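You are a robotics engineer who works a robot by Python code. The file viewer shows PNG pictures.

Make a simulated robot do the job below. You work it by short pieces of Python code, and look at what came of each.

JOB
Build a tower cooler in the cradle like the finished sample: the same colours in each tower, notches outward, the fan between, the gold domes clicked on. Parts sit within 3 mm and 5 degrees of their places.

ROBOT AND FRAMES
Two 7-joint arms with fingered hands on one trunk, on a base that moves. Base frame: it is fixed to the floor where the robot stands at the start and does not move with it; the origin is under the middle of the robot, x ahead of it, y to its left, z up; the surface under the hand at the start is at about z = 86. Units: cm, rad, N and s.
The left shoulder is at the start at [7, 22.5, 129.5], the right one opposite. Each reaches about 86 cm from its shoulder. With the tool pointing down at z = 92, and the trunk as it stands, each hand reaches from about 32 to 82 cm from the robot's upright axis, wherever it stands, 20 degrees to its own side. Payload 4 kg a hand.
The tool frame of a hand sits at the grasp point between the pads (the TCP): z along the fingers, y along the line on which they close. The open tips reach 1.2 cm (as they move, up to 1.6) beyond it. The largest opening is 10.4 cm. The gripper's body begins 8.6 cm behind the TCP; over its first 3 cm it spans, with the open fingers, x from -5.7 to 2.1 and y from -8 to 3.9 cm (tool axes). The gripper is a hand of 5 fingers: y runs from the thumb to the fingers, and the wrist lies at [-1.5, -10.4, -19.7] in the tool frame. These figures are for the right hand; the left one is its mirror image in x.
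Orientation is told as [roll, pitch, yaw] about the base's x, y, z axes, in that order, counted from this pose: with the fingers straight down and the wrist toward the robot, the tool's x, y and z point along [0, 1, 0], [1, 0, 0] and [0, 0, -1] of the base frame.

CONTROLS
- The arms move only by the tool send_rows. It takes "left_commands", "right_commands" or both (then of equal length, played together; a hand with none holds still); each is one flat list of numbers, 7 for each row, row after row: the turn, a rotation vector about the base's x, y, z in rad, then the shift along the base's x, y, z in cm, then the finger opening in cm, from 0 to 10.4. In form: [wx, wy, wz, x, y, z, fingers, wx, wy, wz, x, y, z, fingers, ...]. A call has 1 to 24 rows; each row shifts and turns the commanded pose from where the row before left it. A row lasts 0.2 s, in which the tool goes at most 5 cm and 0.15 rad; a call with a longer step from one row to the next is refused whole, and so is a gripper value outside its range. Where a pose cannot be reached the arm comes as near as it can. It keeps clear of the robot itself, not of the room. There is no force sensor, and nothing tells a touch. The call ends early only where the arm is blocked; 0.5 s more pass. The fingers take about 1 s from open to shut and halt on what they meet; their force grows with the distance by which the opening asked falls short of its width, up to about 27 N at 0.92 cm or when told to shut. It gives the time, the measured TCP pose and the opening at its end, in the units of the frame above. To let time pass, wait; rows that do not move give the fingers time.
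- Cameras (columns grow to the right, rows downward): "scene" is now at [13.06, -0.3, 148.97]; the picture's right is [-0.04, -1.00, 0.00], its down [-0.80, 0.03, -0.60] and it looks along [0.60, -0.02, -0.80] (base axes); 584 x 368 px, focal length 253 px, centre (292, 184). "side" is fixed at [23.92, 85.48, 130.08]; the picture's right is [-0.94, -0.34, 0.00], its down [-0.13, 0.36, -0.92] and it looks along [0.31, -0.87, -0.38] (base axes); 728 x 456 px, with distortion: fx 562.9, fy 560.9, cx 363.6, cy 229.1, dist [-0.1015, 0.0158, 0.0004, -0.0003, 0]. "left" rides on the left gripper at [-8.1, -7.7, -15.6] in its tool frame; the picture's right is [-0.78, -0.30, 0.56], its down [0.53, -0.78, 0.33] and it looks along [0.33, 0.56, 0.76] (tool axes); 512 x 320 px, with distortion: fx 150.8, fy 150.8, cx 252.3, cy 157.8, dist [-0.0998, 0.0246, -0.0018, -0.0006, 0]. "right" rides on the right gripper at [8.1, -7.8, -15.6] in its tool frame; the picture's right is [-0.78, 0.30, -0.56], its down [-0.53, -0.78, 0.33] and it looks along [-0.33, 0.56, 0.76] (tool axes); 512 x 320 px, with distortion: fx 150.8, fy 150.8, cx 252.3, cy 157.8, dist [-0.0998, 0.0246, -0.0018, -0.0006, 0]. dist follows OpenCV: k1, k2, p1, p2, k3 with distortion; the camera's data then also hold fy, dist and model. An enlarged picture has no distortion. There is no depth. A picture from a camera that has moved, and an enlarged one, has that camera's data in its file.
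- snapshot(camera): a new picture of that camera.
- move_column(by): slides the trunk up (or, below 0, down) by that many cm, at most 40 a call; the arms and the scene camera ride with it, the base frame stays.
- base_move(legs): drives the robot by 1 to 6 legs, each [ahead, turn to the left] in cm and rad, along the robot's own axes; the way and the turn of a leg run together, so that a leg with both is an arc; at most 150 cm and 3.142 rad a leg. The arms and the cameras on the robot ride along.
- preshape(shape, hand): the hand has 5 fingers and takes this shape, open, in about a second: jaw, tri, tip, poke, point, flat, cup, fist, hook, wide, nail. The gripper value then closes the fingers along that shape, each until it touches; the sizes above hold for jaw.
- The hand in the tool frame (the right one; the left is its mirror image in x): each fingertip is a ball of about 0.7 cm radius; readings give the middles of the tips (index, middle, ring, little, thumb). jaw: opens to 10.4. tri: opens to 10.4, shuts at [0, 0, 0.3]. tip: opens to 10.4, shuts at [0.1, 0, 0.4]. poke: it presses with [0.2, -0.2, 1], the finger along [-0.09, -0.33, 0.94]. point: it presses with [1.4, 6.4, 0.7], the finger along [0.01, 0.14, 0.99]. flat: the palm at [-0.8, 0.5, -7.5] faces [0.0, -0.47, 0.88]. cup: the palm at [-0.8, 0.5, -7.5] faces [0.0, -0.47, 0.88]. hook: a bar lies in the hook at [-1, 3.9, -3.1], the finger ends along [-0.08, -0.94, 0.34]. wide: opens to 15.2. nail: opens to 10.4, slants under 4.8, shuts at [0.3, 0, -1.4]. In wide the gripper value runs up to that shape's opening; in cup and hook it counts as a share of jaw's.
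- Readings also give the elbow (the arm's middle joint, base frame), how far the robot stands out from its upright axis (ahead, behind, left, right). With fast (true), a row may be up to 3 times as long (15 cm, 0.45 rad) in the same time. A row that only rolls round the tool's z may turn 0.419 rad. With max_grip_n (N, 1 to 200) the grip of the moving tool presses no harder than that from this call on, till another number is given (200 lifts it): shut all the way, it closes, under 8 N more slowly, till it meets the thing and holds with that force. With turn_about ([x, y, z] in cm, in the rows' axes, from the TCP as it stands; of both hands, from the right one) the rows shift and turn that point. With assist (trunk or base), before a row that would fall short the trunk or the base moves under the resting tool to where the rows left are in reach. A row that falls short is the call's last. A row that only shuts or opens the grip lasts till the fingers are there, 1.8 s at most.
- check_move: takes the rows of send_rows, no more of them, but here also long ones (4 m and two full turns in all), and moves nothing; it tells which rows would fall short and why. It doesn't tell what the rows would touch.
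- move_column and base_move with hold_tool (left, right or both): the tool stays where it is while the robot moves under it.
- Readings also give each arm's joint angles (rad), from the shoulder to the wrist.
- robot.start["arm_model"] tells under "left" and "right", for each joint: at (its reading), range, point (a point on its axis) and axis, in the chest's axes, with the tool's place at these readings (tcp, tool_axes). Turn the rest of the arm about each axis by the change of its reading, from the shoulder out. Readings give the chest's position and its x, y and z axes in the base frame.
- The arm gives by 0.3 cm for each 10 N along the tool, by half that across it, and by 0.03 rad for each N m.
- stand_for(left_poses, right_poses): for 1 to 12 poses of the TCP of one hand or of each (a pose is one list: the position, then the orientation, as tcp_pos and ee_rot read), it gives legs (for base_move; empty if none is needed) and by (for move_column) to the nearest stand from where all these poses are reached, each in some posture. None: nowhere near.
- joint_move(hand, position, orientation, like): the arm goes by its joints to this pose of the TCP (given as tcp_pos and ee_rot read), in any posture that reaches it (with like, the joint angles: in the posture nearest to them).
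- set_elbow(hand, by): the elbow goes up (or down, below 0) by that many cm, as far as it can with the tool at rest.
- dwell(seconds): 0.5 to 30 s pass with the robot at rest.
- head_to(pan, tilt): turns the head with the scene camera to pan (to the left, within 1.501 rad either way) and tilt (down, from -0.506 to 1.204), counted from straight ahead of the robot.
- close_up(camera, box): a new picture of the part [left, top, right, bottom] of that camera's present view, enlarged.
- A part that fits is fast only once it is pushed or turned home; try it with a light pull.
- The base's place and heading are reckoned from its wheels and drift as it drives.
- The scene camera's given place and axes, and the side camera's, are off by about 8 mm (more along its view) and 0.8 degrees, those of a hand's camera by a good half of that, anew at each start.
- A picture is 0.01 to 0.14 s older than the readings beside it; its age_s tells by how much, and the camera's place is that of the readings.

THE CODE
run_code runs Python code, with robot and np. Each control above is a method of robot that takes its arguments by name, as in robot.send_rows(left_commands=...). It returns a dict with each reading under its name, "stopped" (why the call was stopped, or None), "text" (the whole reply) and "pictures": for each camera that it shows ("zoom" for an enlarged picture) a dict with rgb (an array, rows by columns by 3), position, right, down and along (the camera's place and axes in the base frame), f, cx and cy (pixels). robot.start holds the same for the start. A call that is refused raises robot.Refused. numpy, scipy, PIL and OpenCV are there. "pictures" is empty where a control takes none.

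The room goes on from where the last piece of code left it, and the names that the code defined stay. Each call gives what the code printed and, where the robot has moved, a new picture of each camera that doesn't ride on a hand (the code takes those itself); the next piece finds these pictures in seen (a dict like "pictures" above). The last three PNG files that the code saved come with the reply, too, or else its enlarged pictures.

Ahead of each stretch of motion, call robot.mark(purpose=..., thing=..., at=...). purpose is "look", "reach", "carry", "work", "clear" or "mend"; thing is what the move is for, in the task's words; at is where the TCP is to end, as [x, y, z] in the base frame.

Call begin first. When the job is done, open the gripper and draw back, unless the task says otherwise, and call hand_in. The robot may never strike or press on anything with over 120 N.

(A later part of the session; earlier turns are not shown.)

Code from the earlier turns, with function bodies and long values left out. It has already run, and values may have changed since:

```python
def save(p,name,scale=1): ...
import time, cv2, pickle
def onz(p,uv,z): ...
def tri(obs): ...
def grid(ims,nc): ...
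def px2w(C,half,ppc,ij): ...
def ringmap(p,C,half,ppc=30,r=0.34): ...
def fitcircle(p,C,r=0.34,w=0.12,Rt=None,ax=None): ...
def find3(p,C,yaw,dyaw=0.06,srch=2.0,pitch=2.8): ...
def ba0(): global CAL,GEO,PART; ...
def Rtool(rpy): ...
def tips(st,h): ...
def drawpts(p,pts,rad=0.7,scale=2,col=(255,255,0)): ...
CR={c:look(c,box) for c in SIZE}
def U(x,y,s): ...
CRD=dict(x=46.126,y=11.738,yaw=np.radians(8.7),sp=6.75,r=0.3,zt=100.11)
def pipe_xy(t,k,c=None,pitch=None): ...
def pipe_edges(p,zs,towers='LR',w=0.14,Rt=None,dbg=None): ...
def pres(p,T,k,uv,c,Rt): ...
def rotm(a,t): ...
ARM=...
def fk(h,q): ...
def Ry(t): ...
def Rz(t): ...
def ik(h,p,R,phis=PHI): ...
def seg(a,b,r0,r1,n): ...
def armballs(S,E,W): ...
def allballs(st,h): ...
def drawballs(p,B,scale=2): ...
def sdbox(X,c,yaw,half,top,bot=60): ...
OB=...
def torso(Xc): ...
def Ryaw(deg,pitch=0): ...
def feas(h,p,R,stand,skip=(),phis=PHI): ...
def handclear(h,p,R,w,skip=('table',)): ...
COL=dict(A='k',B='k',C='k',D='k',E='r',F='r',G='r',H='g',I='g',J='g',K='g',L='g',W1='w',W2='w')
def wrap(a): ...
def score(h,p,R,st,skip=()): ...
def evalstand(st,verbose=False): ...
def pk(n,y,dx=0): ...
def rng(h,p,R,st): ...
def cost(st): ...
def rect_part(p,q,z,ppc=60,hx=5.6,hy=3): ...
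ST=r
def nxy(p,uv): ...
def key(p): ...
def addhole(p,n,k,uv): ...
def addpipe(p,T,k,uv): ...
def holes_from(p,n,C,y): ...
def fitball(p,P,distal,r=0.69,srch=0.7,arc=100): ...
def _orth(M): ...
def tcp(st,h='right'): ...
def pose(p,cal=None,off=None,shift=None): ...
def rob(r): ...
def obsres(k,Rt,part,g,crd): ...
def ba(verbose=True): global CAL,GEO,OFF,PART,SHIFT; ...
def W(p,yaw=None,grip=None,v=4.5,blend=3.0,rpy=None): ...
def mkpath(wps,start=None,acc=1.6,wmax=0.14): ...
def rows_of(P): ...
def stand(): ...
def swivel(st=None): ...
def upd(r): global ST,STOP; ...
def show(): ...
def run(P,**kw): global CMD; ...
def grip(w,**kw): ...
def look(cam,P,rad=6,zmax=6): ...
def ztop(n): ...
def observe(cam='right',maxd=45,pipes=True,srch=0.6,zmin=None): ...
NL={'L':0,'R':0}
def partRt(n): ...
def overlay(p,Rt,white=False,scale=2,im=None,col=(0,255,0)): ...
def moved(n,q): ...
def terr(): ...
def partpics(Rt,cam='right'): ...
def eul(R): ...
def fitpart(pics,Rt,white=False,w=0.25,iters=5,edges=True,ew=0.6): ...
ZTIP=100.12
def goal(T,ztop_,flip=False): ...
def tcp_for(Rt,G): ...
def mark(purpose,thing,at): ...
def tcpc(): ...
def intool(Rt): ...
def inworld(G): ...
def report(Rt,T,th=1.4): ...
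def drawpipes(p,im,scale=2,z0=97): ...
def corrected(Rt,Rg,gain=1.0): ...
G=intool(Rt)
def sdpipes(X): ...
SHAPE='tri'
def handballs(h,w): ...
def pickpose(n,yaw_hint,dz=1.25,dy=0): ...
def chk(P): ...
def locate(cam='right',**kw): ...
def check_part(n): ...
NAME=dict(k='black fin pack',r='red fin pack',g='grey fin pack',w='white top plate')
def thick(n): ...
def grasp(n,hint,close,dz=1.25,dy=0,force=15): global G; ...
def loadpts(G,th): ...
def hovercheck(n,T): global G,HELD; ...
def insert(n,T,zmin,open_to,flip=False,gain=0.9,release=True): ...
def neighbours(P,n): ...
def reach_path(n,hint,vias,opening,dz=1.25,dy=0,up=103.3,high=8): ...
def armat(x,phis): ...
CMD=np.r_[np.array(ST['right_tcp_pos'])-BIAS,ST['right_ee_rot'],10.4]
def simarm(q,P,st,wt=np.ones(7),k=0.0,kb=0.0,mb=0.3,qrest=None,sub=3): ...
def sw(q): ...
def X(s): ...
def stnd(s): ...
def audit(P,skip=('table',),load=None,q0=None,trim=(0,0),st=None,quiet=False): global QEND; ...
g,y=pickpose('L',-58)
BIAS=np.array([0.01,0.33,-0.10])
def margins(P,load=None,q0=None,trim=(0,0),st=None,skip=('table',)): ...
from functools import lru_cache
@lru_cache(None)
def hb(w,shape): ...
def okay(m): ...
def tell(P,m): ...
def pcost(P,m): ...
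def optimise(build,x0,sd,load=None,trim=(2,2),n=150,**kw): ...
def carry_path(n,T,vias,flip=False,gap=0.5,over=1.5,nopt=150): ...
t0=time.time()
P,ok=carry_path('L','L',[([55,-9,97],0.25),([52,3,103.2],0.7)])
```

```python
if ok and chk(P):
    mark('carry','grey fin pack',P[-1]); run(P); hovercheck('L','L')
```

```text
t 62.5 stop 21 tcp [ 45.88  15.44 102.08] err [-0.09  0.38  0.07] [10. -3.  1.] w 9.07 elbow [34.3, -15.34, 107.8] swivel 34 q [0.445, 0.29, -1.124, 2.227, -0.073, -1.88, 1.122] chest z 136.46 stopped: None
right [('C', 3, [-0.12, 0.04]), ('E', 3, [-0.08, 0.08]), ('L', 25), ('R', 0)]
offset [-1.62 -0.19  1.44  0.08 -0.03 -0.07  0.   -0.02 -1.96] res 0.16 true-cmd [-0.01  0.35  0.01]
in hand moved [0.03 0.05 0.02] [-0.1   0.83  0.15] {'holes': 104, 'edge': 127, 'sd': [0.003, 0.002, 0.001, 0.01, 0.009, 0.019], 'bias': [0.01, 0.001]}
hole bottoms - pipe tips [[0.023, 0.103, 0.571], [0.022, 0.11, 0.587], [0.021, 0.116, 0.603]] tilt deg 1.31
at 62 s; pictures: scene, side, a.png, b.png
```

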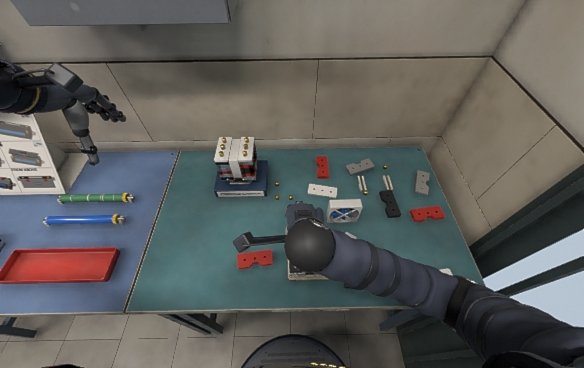

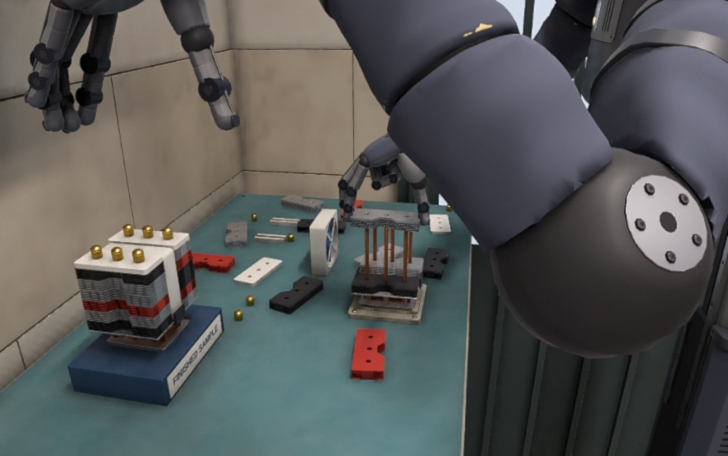

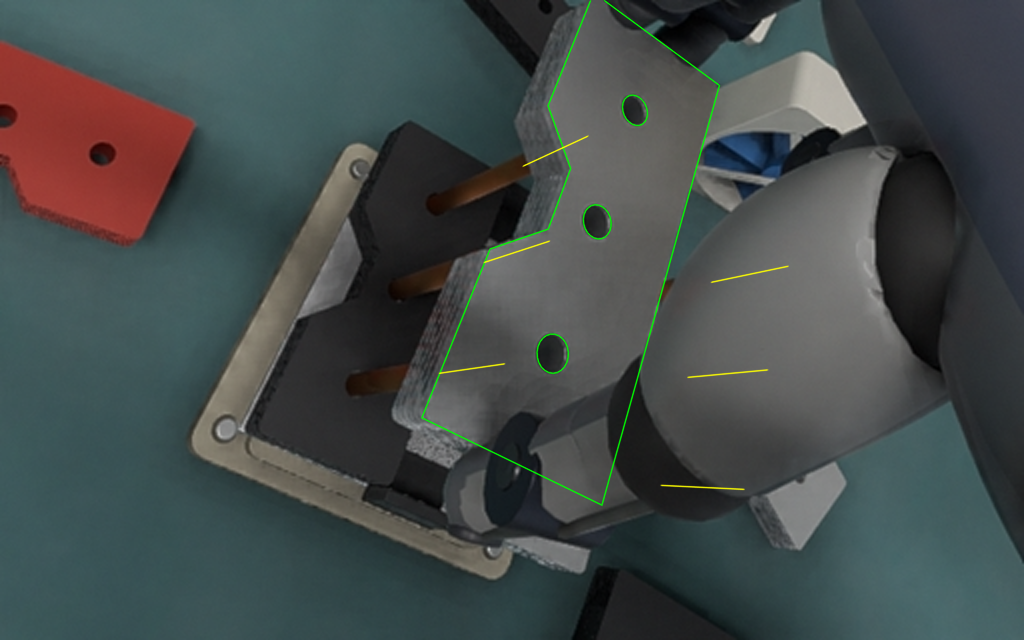

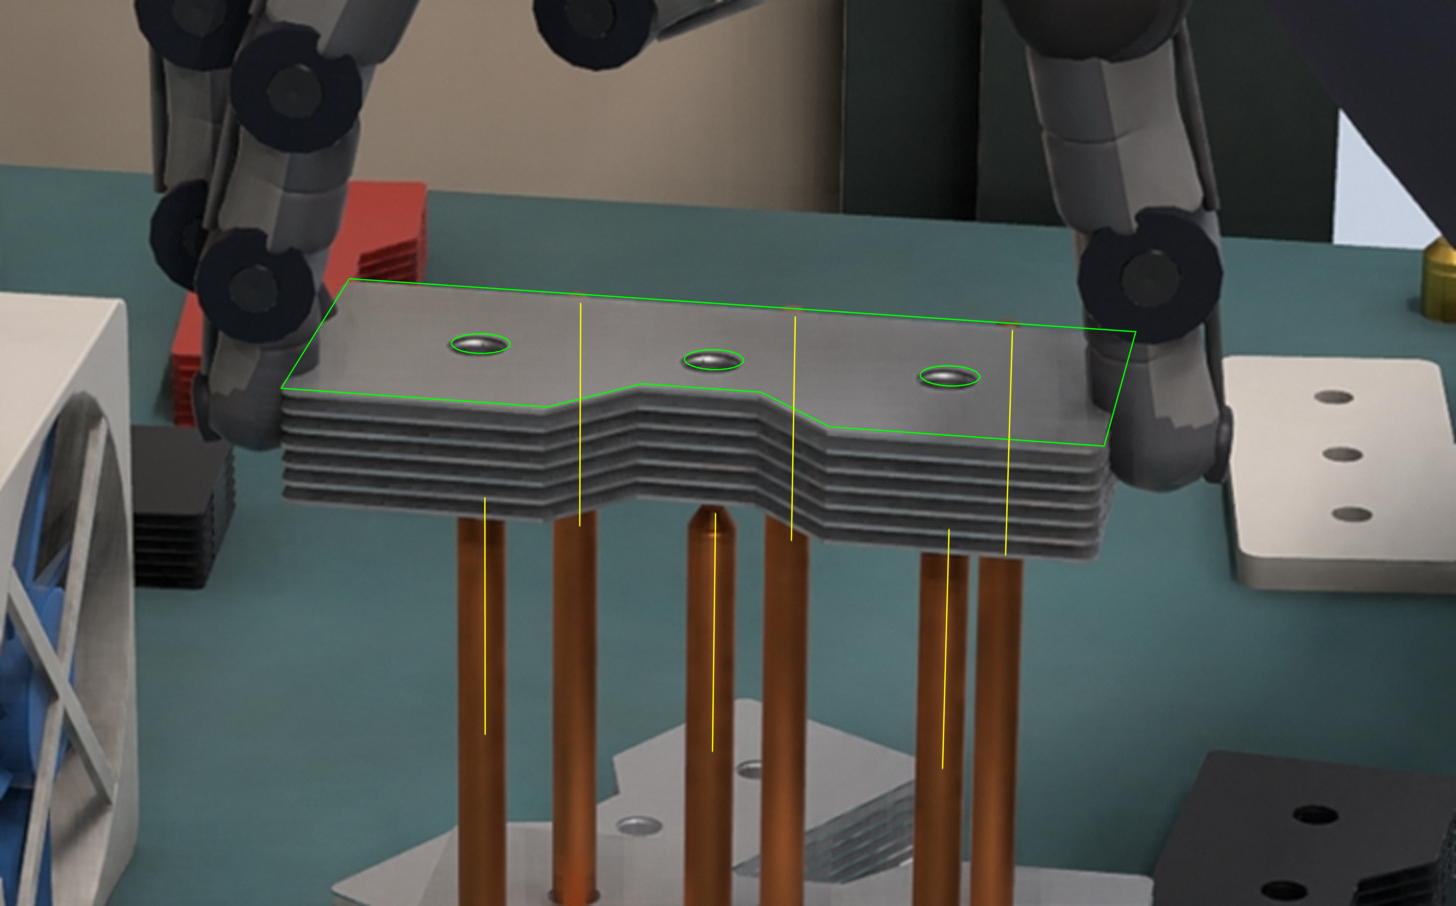

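```python
def sidecheck(n,T,Rt):
    """along the row: how far the side camera sees the pipes and the holes from their estimated places"""
    p=look('side',Rt[1]-[0,0,2],rad=6); R,t=pose(p); d=np.r_[pipe_xy(T,0),0]-np.r_[t[:2],0]; nrm=np.array([-d[1],d[0],0])/np.linalg.norm(d)
    e=pipe_edges(p,np.arange(max(96,91+1.4*max(NL.values())),99.8,0.2),w=0.16)
    dp=[-pres(p,T_,k,uv,CRD,(R,t)) for T_,k,z,uv,r in e]; dh=[]
    for k in(-1,0,1):
        C=Rt[1]+Rt[0]@[2.8*k,0,0]; f=fitcircle(p,C)
        if f and f[3]>0.5: dh.append((f[0]-C)@nrm)
    print('side: pipes',np.round(np.median(dp),3) if dp else None,len(dp),'holes',np.round(dh,3))
    return (np.median(dh)-np.median(dp))*nrm if len(dp)>3 and len(dh)>1 else np.zeros(3)
d=sidecheck('L','L',HELD); print(d)
if np.linalg.norm(d)<0.12: HELD=(HELD[0],HELD[1]+0.6*d)
insert('L','L',96.2,10.4)
```

```text
side: pipes 0.041 50 holes [0.038 0.036 0.034]
[-0.005 -0.002 -0.   ]
t 64.9 stop 22 tcp [45.98 15.32 96.2 ] err [0.02 0.33 0.  ] [3. 2. 4.] w 9.07 elbow [32.67, -17.25, 107.33] swivel 35 q [0.393, 0.33, -1.187, 2.105, -0.126, -1.728, 1.175] chest z 136.46 stopped: None
slip [-0.03  0.02  0.04] [-0.23 -0.1  -0.29] 76 122 underside 94.85 seat 91.62
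t 66.4 stop 23 tcp [45.98 15.31 96.24] err [0.02 0.32 0.04] [3. 2. 4.] w 10.4 elbow [32.67, -17.25, 107.33] swivel 35 q [0.393, 0.33, -1.187, 2.107, -0.124, -1.73, 1.175] chest z 136.46 stopped: None
tips [[0.79, 5.96, 0.2], [-0.91, 5.77, 0.43], [-2.47, -0.68, -5.76], [-3.7, -0.75, -6.34], [-0.01, -5.94, 0.16]]
at 66 s; pictures: scene, side, b.png, a.png
```

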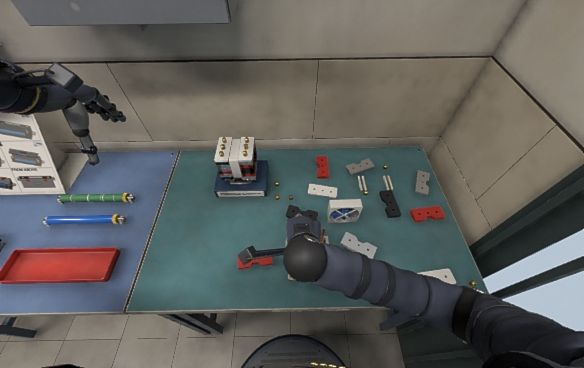

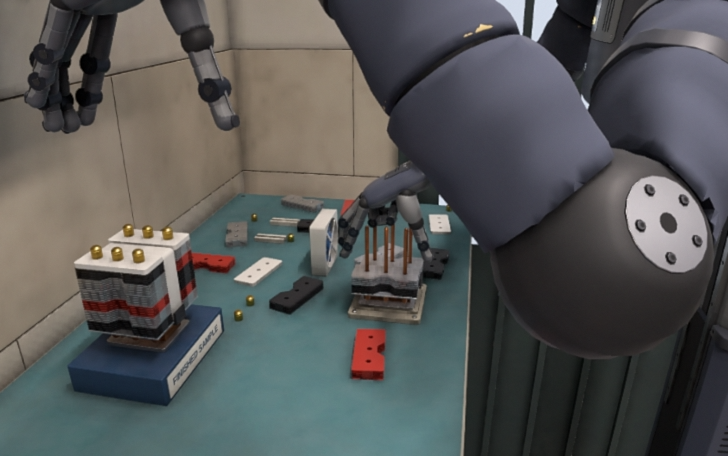

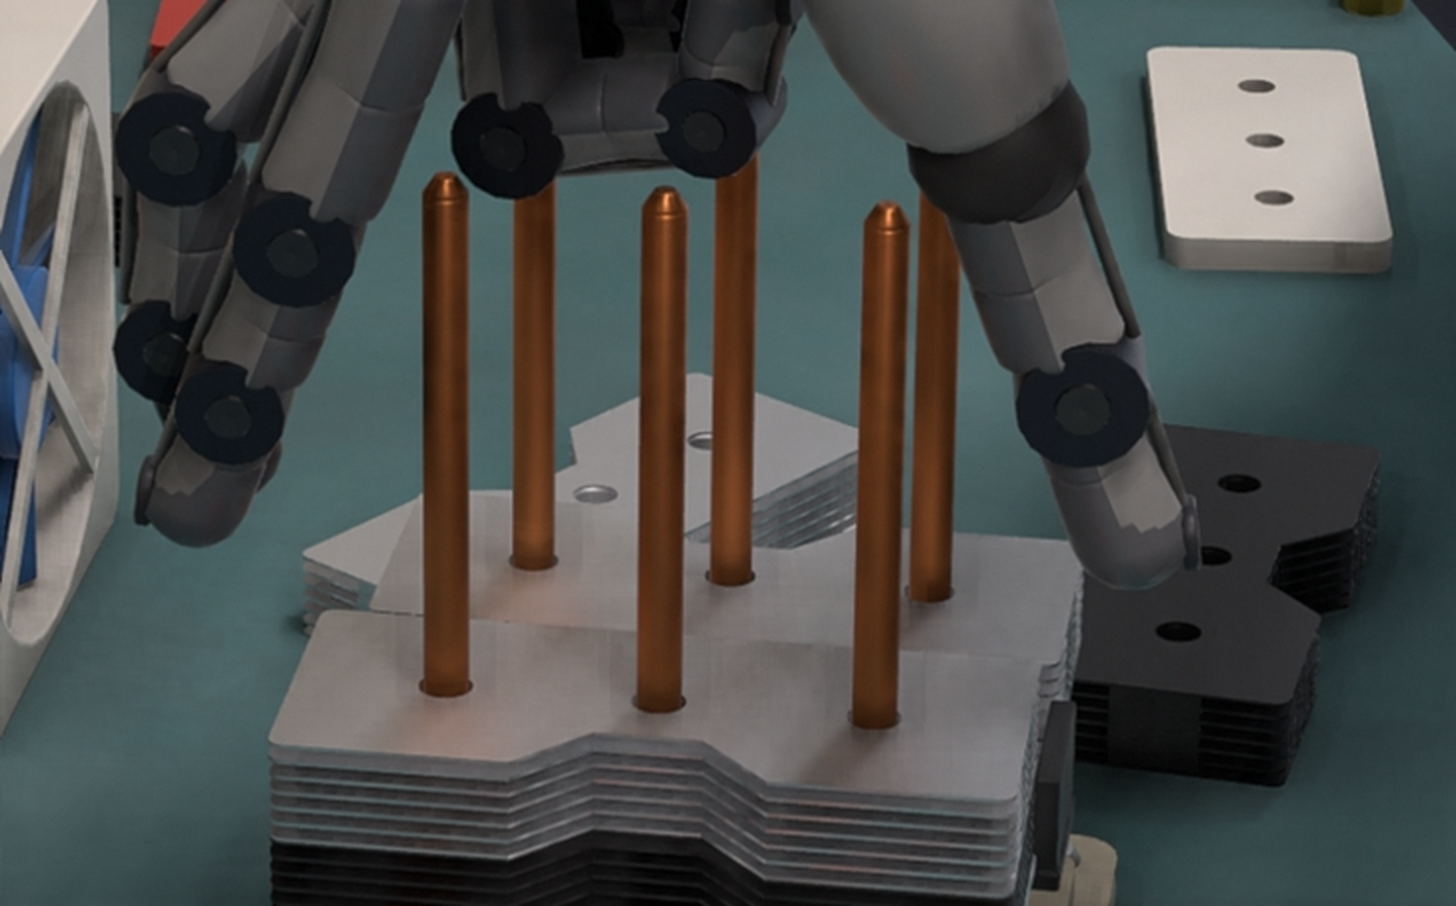

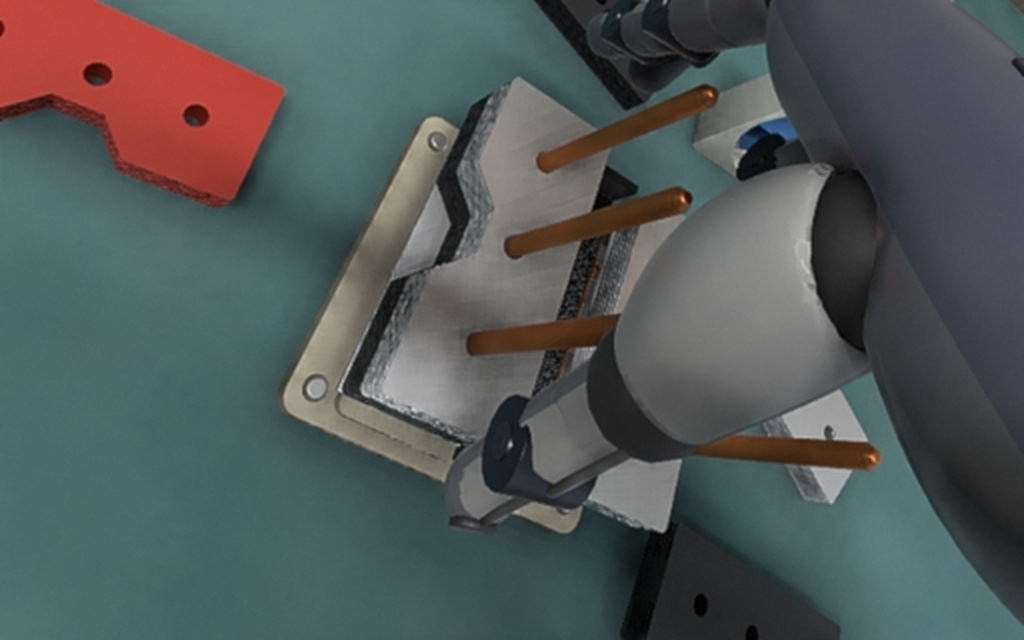

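```python
BIAS=np.array([0.02,0.33,-0.03])
def reach_path(n,hint,vias,opening,dz=1.25,dy=0,up=103.0,high=7,nopt=150,g=None,y=None,hov=2.7):
    if g is None: g,y=pickpose(n,hint,dz,dy)
    a=CMD[3:6].copy(); rp=np.array([0,0,np.radians(y)]); e=np.r_[g,rp,opening]
    def build(x):
        x=x.reshape(-1,4); f=np.maximum.accumulate(np.clip(x[:,3],0,1))
        wps=[W([*CMD[:2],up],v=3,blend=1.2)]+[W([p[0],p[1],np.clip(p[2],g[2]+high,up+1)],rpy=a+(rp-a)*ff,blend=6,grip=CMD[6]+(opening-CMD[6])*(i+1)/len(x)) for i,(p,ff) in enumerate(zip(x,f))]+[W(g+[0,0,high],y,opening,blend=3.5),W(g+[0,0,hov],v=2.5)]
        return np.vstack([mkpath(wps),e])
    P,m=optimise(build,np.ravel([[*p,f] for p,f in vias]),[1.5,2,1.5,.08]*len(vias),trim=(2,0),n=nopt); neighbours(P[-4:],n); print(P[::2][:,[0,1,2,5]].round(1).tolist())
    return P[:-1],m,e
def preview_carry(n,T,e,m,vias,flip=False):
    global CMD,G
    keep=CMD,G,ST['right_joint angles']; R=Rtool(e[3:6]); Rt=partRt(n)
    try:
        CMD=e.copy(); G=(R.T@Rt[0],R.T@(Rt[1]-e[:3]-BIAS)); ST['right_joint angles']=m['q']; carry_path(n,T,vias,flip,nopt=100)
    finally: CMD,G,ST['right_joint angles']=keep
P,m,e=reach_path('G',-74,[([54,6,103],0.1),([63,-12,99],0.8)],10.4)
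preview_carry('G','R',e,m,[([63,-14,96],0.2),([56,0,103],0.9)])
```

```text
OK rows 19 hand {'pipes': 1.7} arm {} joint 6 0.08 swivel end 46
vias [53.36, 7.2, 102.56, -0.24, 57.36, -11.78, 95.87, 0.78]
nearest loose thing (2.09, 'D')
[[46.0, 15.0, 96.2, 0.2], [46.0, 15.0, 100.2, 0.2], [49.6, 11.2, 102.8, 0.2], [53.9, 4.4, 101.6, -0.0], [54.9, -0.3, 99.9, -0.3], [55.9, -5.0, 98.3, -0.6], [57.0, -9.7, 96.6, -0.9], [60.9, -16.7, 95.2, -1.1], [65.7, -23.6, 93.8, -1.3], [66.0, -23.9, 90.0, -1.3]]
OK rows 15 hand {'fan': 2.7, 'pipes': 1.8} arm {'rwall': 5.5} joint 4 0.13 swivel end 40
vias [61.85, -15.94, 89.23, 0.17, 51.08, 3.1, 102.66, 0.94]
at 66 s; pictures: none, as the robot has not moved
```

```python
def go_reach(n,P,m,e):
    if okay(m) and chk(P):
        mark('reach',NAME[COL[n]],e); run(P); time.sleep(0.7); return check_part(n) is not None
    print('path refused'); return False
def go_carry(n,T,vias,flip=False,**kw):
    global HELD
    P,ok=carry_path(n,T,vias,flip,**kw)
    if ok and chk(P):
        mark('carry',NAME[COL[n]],P[-1]); run(P); ok=hovercheck(n,T); d=sidecheck(n,T,HELD)
        if np.linalg.norm(d)<0.12: HELD=(HELD[0],HELD[1]+0.6*d)
        else: ok=False
        return ok
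    print('path refused'); return False
if go_reach('G',P,m,e) and grasp('G',-74,8.4):
    print(go_carry('G','R',[([62,-16,93],0.17),([51.5,3,102.7],0.94)]))
```

```text
t 70.5 stop 24 tcp [ 66.01 -23.62  89.9 ] err [ 0.04  0.33 -0.12] [-4. -0. -2.] w 10.4 elbow [33.12, -25.34, 110.8] swivel 46 q [0.365, 0.579, -0.417, 1.433, 0.014, -1.669, 1.682] chest z 136.49 stopped: None
right [('D', 3, [0.12, -0.08]), ('G', 3, [0.08, 0.0]), ('J', 3, [0.0, 0.0]), ('W2', 3, [0.25, 0.04])]
offset [ 0.33  1.38  2.47 -0.06  0.06  0.09  0.    0.    0.  ] res 0.4 true-cmd [-0.02  0.39 -0.02]
G off [0.019 0.022 0.031] [0.18 0.03 0.04] 98 181
t 71.6 stop 25 tcp [ 65.82 -23.54  87.25] err [-0.17  0.44 -0.06] [-4. -0.  1.] w 10.4 elbow [32.81, -24.63, 110.48] swivel 46 q [0.356, 0.552, -0.428, 1.36, -0.01, -1.599, 1.703] chest z 136.49 stopped: None
t 72.5 stop 26 tcp [ 65.8  -23.56  87.25] err [-0.19  0.42 -0.06] [-4. -0.  1.] w 9.29 elbow [32.81, -24.63, 110.48] swivel 46 q [0.356, 0.553, -0.428, 1.36, -0.009, -1.599, 1.703] chest z 136.49 stopped: None
tips [[0.74, 5.3, 0.41], [-0.84, 5.29, 0.4], [-2.53, -0.68, -5.57], [-3.72, -0.83, -6.2], [0.04, -5.48, 0.3]]
held [-0.16  0.21  0.03] [0.28 0.35 0.23] 91 154 in tool [ 0.07 -0.14 -0.22]
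OK rows 15 hand {'pipes': 1.8} arm {'rwall': 5.9} joint 4 0.13 swivel end 40
vias [61.44, -15.64, 93.1, 0.16, 50.93, 3.14, 102.52, 0.91]
t 75.9 stop 27 tcp [ 47.07   8.62 101.79] err [-0.05  0.41 -0.05] [0. 0. 4.] w 9.1 elbow [32.04, -22.75, 108.94] swivel 40 q [0.356, 0.506, -0.993, 2.354, 0.003, -1.775, 1.082] chest z 136.46 stopped: None
right [('B', 3, [-0.04, 0.04]), ('C', 3, [-0.04, 0.04]), ('E', 3, [-0.04, 0.08]), ('L', 39), ('R', 9)]
offset [-0.94 -0.34 -0.18  0.04 -0.04 -0.02  0.03 -0.01  2.08] res 0.11 true-cmd [-0.02  0.37 -0.07]
in hand moved [ 0.02  0.16 -0.02] [-0.2   2.67  0.11] {'holes': 110, 'edge': 142, 'sd': [0.003, 0.002, 0.001, 0.011, 0.009, 0.021], 'bias': [0.005, -0.002]}
hole bottoms - pipe tips [[0.068, 0.148, 0.497], [0.068, 0.147, 0.487], [0.069, 0.146, 0.478]] tilt deg 2.64
side: pipes 0.026 80 holes [0.031 0.033 0.032]
True
at 76 s; pictures: scene, side, a.png, b.png
```

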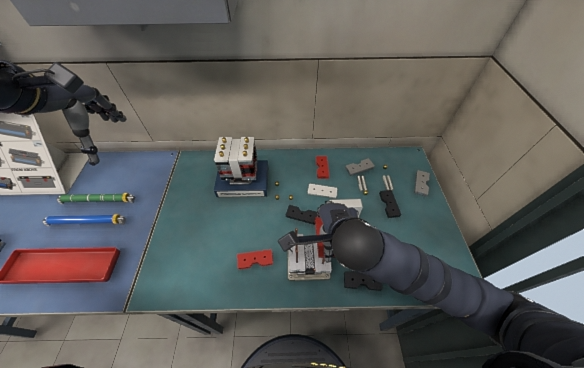

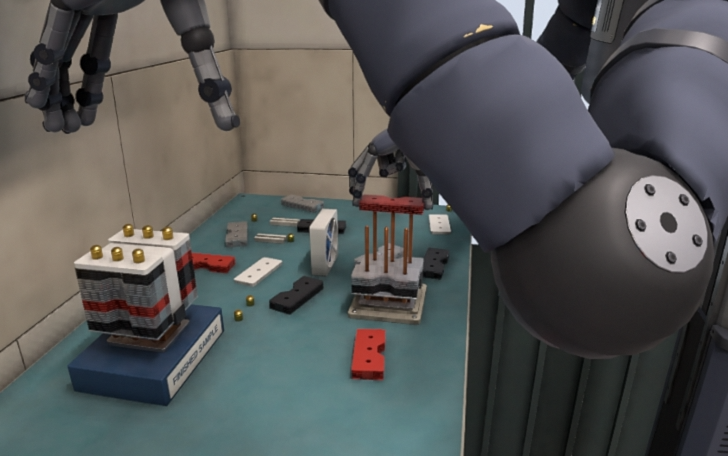

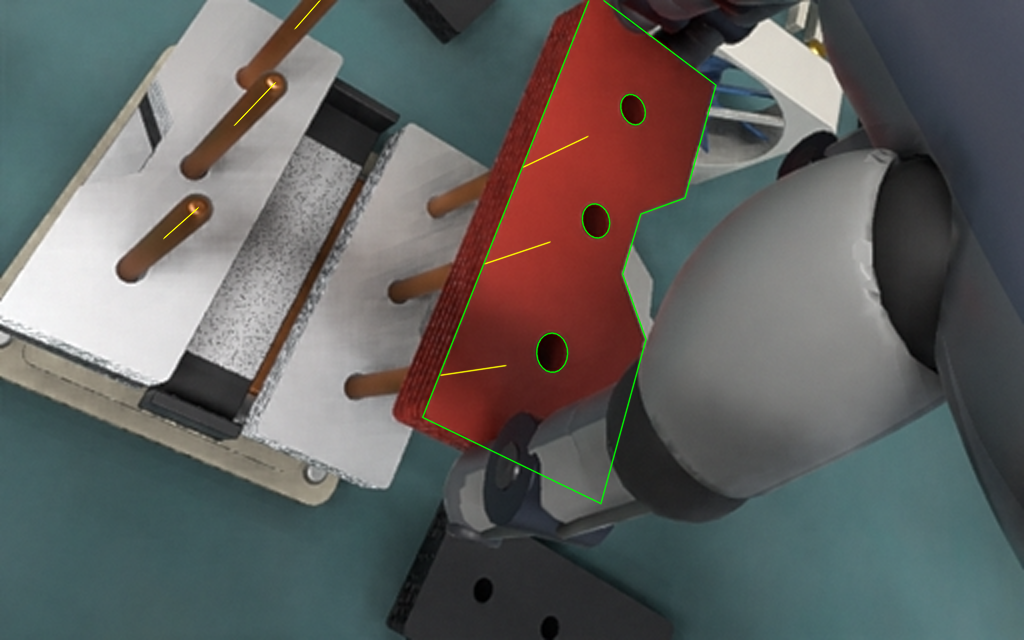

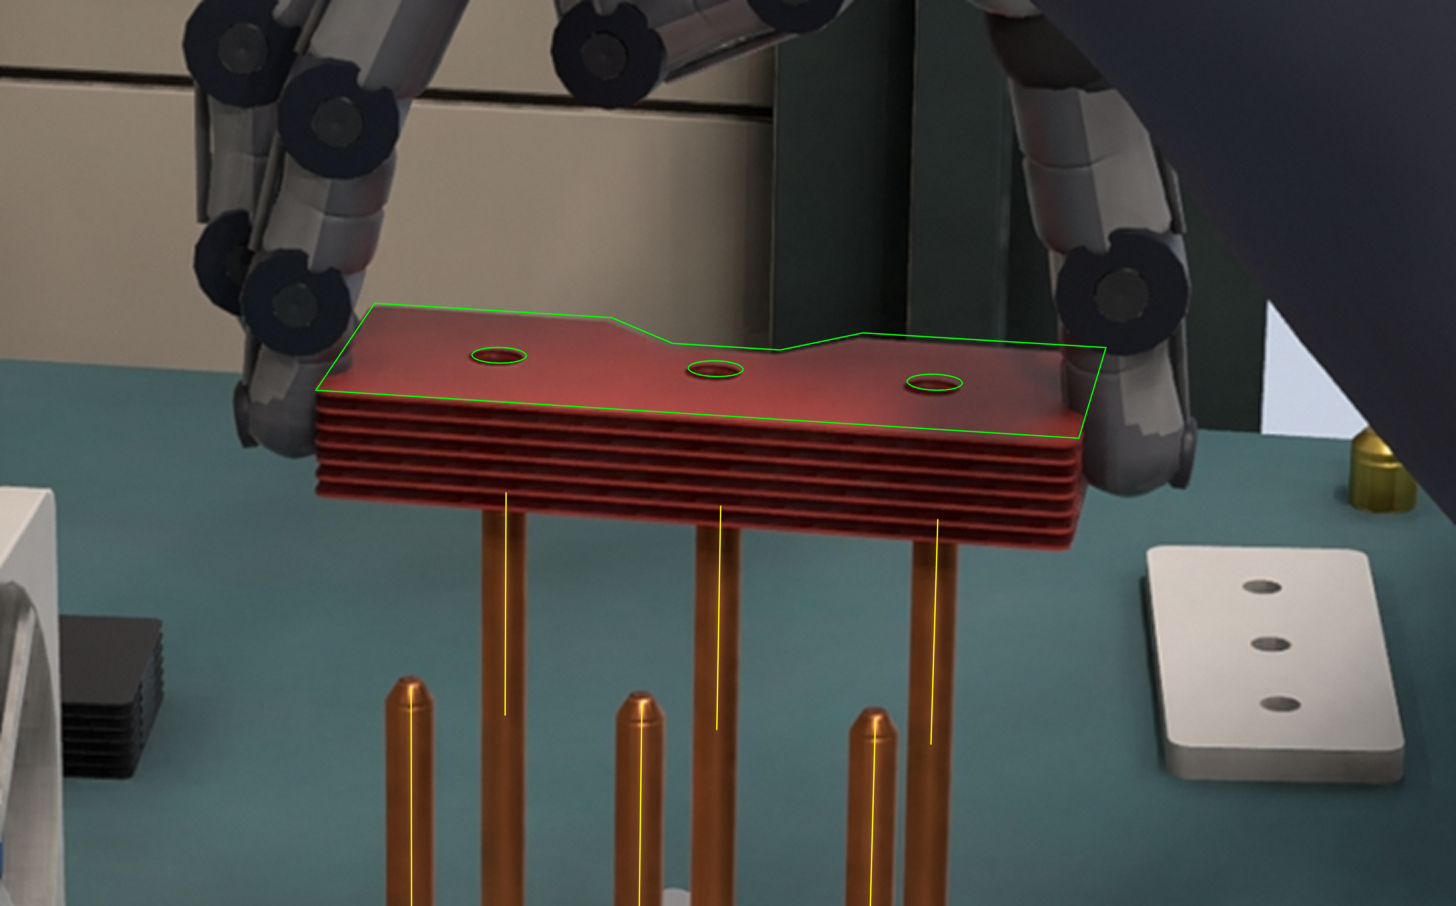

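```python
if insert('G','R',96.2,10.4):
    P,m,e=reach_path('F',8,[([60,9.5,102],0.5)],10.4)
    preview_carry('F','L',e,m,[([72,11,96],0.3),([58,13,103],0.9)])
```

```text
t 78.2 stop 28 tcp [47.1   8.51 96.19] err [ 0.04  0.38 -0.01] [0. 1. 3.] w 9.11 elbow [30.59, -23.34, 108.67] swivel 40 q [0.307, 0.525, -1.073, 2.227, -0.091, -1.644, 1.121] chest z 136.46 stopped: None
slip [ 0.03 -0.05 -0.01] [0.06 0.46 0.16] 76 141 underside 95.03 seat 91.62
t 79.5 stop 29 tcp [47.11  8.51 96.17] err [ 0.05  0.38 -0.03] [ 1. -4.  4.] w 10.2 elbow [30.59, -23.34, 108.67] swivel 40 q [0.307, 0.525, -1.075, 2.225, -0.091, -1.642, 1.121] chest z 136.46 stopped: None
tips [[0.89, 5.89, 0.25], [-0.82, 5.91, 0.44], [-2.48, -0.68, -5.94], [-3.59, -0.9, -6.34], [0.08, -6.02, 0.09]]
OK rows 14 hand {'fan': 2.7, 'pipes': 1.8} arm {} joint 6 0.16 swivel end 44
vias [58.34, 7.94, 102.3, 0.41]
nearest loose thing (1.7, 'W1')
[[47.1, 8.1, 96.2, 0.1], [47.1, 8.1, 100.1, 0.1], [52.0, 8.0, 102.7, 0.1], [60.7, 8.2, 101.3, 0.1], [69.1, 8.9, 98.5, 0.1], [77.4, 9.6, 95.6, 0.1], [81.1, 9.9, 91.2, 0.1], [81.1, 9.9, 87.3, 0.1]]
OK rows 13 hand {'pipes': 1.7} arm {} joint 6 0.1 swivel end 35
vias [73.26, 7.44, 100.19, 0.23, 57.71, 11.86, 102.53, 1.06]
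at 80 s; pictures: scene, side, b.png, a.png
```

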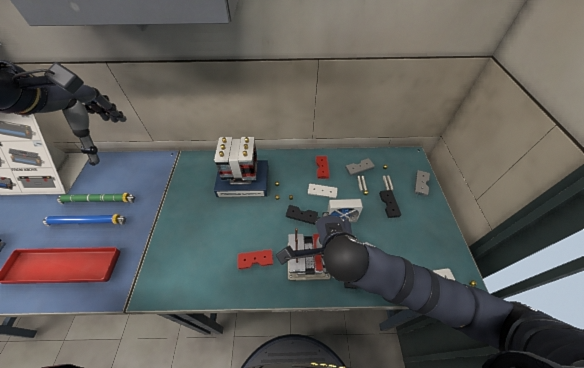

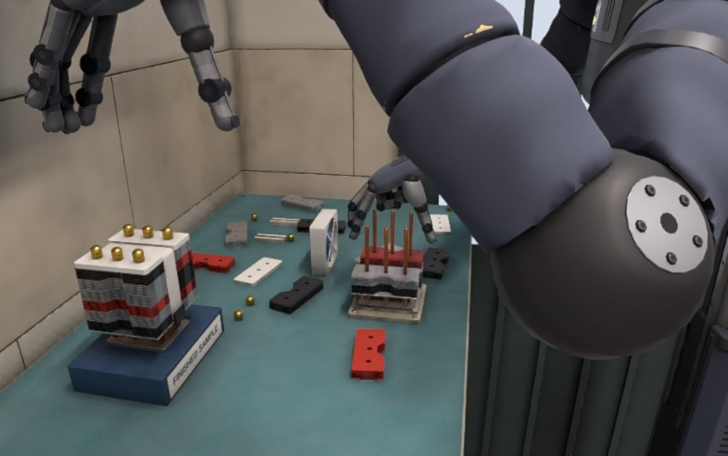

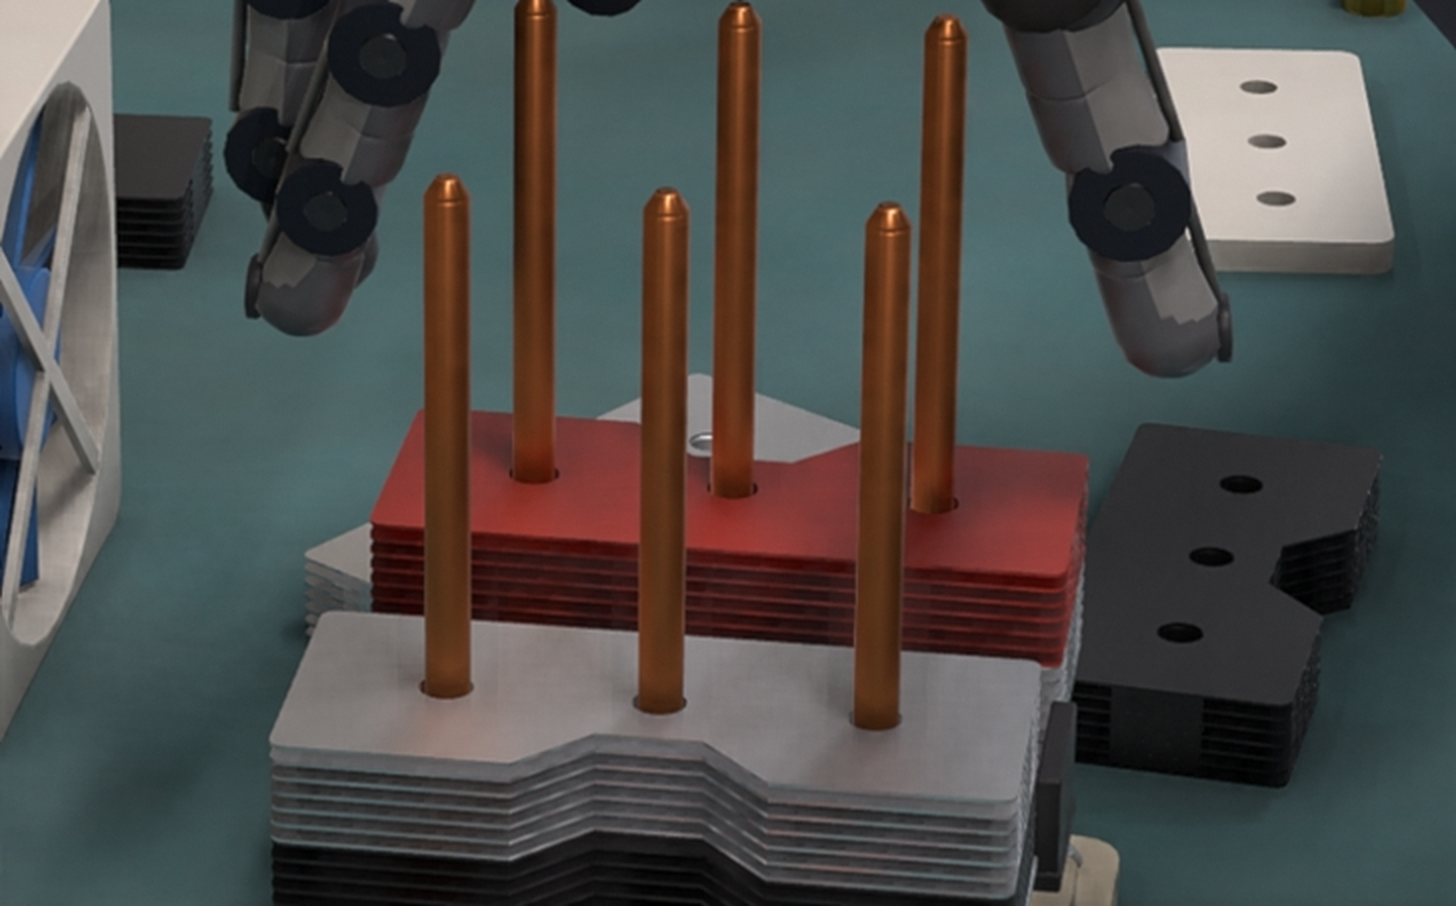

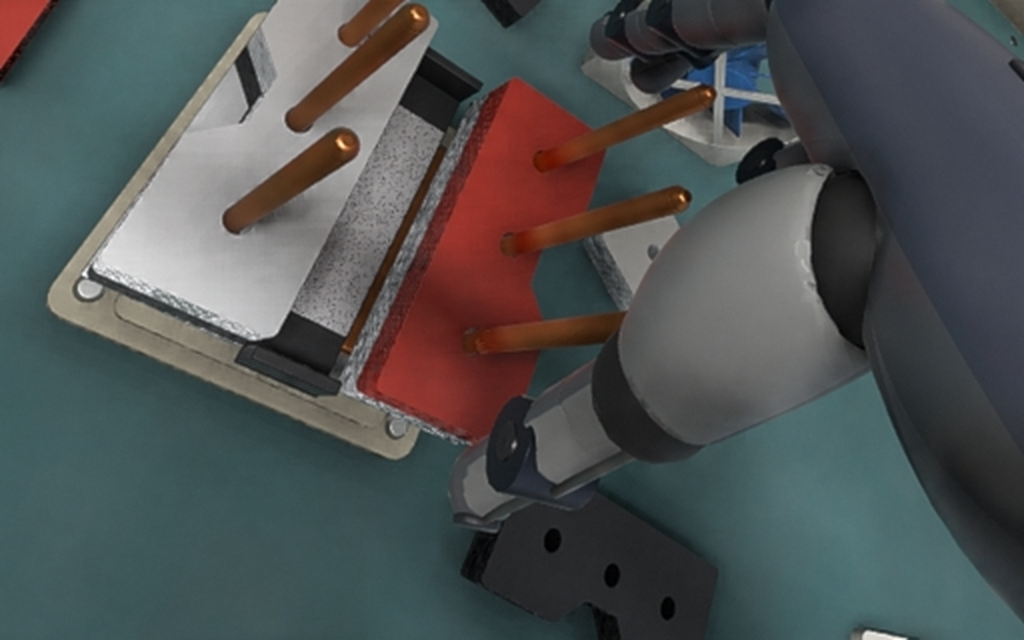

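```python
BIAS=np.array([0.0,0.37,-0.04])
if go_reach('F',P,m,e) and grasp('F',8,8.4):
    print(go_carry('F','L',[([73,10.5,97],0.3),([58,13,102.8],1.0)]))
```

```text
t 82.5 stop 30 tcp [81.14 10.19 90.03] err [-0.    0.27  0.01] [ 2. -1.  6.] w 10.2 elbow [44.82, -8.12, 116.61] swivel 42 q [0.876, 0.106, -0.817, 0.714, 0.321, -0.826, 0.581] chest z 136.5 stopped: None
right [('F', 3, [-0.04, -0.12]), ('I', 2, [0.0, -0.17]), ('W1', 3, [-0.08, -0.08])]
offset [-0.61  1.55  0.54  0.07  0.1  -0.04  0.    0.    0.  ] res 0.42 true-cmd [ 0.06  0.38 -0.03]
F off [ 0.007  0.003 -0.012] [-0.08  0.07  0.  ] 112 182
t 83.5 stop 31 tcp [81.19 10.15 87.37] err [0.06 0.28 0.05] [ 2. -3.  6.] w 10.2 elbow [44.62, -6.25, 116.58] swivel 42 q [0.883, 0.059, -0.817, 0.571, 0.314, -0.719, 0.565] chest z 136.5 stopped: None
t 84.8 stop 32 tcp [81.16 10.15 87.37] err [0.03 0.28 0.05] [ 1. -3.  6.] w 8.9 elbow [44.62, -6.25, 116.58] swivel 42 q [0.883, 0.059, -0.817, 0.571, 0.314, -0.721, 0.567] chest z 136.5 stopped: None
tips [[0.88, 5.24, 0.38], [-0.82, 5.26, 0.44], [-2.5, -0.66, -6.08], [-3.66, -0.63, -6.71], [0.01, -5.34, 0.29]]
held [-0.06 -0.14  0.16] [1.15 0.08 0.57] 112 142 in tool [-0.04 -0.07 -0.23]
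OK rows 13 hand {'pipes': 1.6} arm {} joint 6 0.09 swivel end 32
vias [73.23, 5.59, 99.26, 0.35, 58.34, 11.99, 102.24, 1.1]
t 87.9 stop 33 tcp [ 46.11  15.41 101.84] err [0.05 0.43 0.01] [ 2. -5.  6.] w 8.95 elbow [34.43, -15.55, 107.75] swivel 34 q [0.447, 0.284, -1.124, 2.217, -0.075, -1.888, 1.115] chest z 136.5 stopped: None
right [('C', 3, [0.04, 0.08]), ('E', 3, [0.04, 0.04]), ('L', 9), ('R', 0)]
offset [ 0.1   0.27 -0.53 -0.05 -0.06  0.02 -0.01  0.02  2.14] res 0.12 true-cmd [0.   0.36 0.03]
in hand moved [ 0.06 -0.03  0.03] [0.41 0.98 0.99] {'holes': 111, 'edge': 132, 'sd': [0.003, 0.002, 0.001, 0.01, 0.009, 0.019], 'bias': [0.005, 0.004]}
hole bottoms - pipe tips [[-0.03, 0.09, 0.543], [-0.024, 0.051, 0.538], [-0.018, 0.011, 0.533]] tilt deg 1.05
side: pipes 0.031 36 holes [0.061 0.059 0.055]
True
at 88 s; pictures: scene, side, a.png, b.png
```

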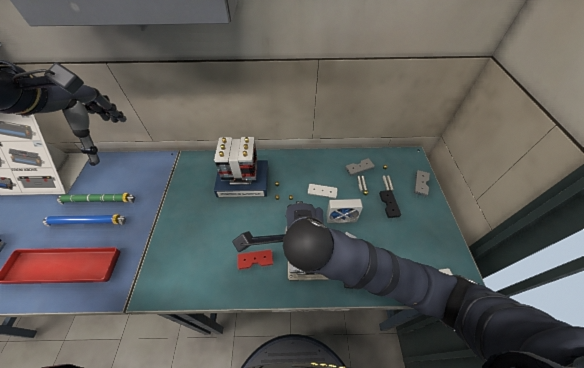

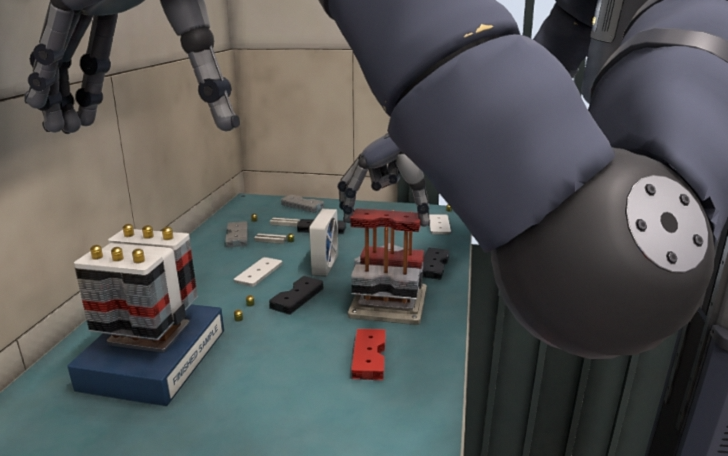

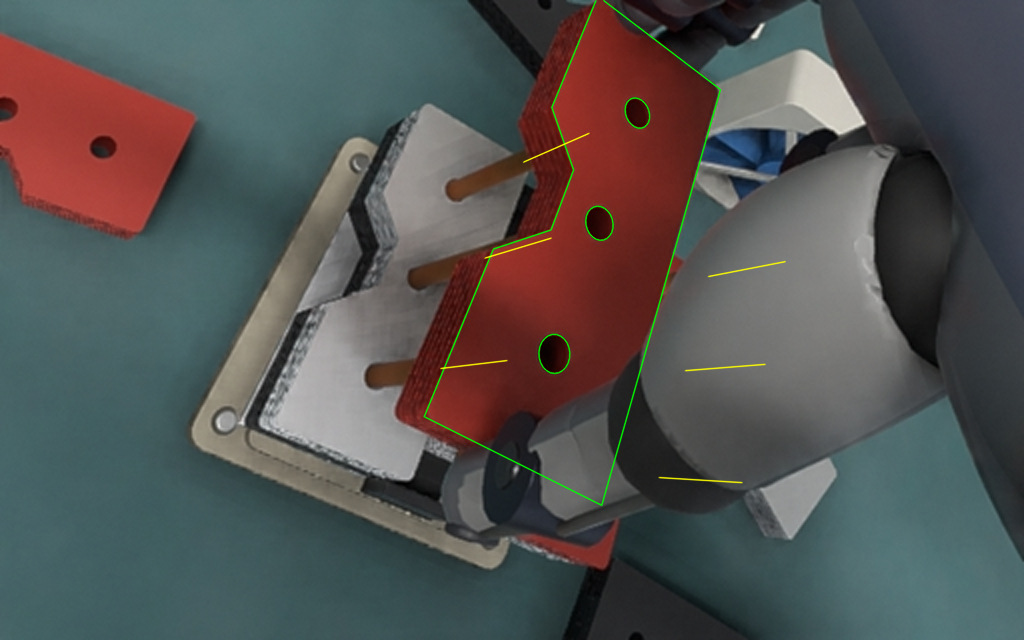

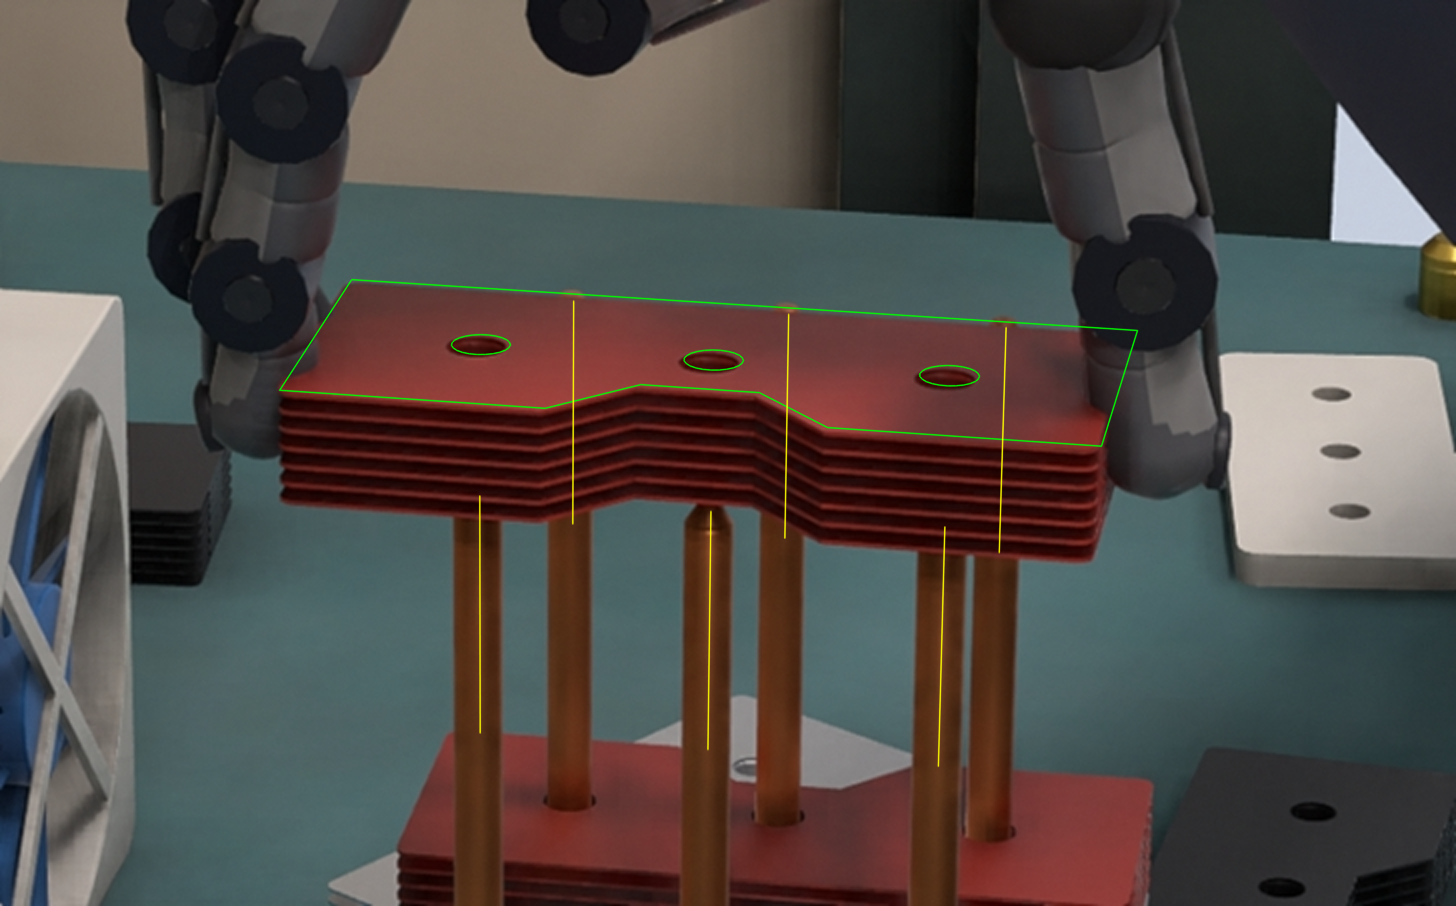

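```python
ok=insert('F','L',96.1,10.4)
sc_,sd_=CR['scene'],CR['side']
print(tri([(sc_,U(581,853,2.5)),(sd_,U(912,803,2))]), onz(sd_,U(474,762,2),86.95), onz(sc_,U(1086,770,2.5),86.95))
c=np.array([CRD['x'],CRD['y'],CRD['yaw']])
ims=[]
for cam in ('scene','side','left','right'):
    im=rect_part(CR[cam],c,86.83,ppc=45,hx=7,hy=7)
    for x in(-5.5,5.5):
        for y in(-5.5,5.5): cv2.circle(im,(int((x+7)*45),int((7-y)*45)),2,(0,255,0),-1)
    ims.append(im)
save(grid(ims,2),'c.png')
```

```text
t 90.3 stop 34 tcp [46.11 15.26 95.91] err [ 0.05  0.31 -0.19] [1. 1. 0.] w 8.93 elbow [32.61, -16.68, 107.51] swivel 35 q [0.393, 0.33, -1.189, 2.1, -0.131, -1.721, 1.168] chest z 136.47 stopped: None
slip [-0.05  0.   -0.  ] [-0.1  -0.15 -0.58] 75 133 underside 94.71 seat 93.02
t 91.9 stop 35 tcp [46.12 15.24 95.94] err [ 0.06  0.29 -0.16] [1. 1. 0.] w 10.01 elbow [32.61, -16.68, 107.51] swivel 35 q [0.393, 0.33, -1.189, 2.1, -0.131, -1.723, 1.168] chest z 136.47 stopped: None
tips [[0.88, 5.82, 0.29], [-0.88, 5.73, 0.4], [-2.5, -0.64, -5.99], [-3.76, -0.97, -6.41], [0.0, -5.89, 0.19]]
(array([41.263, 16.181, 86.944]), [0.01, 0.01]) [50.166 17.567 86.95 ] [42.712  6.477 86.95 ]
at 92 s; pictures: scene, side, b.png, a.png, c.png
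```

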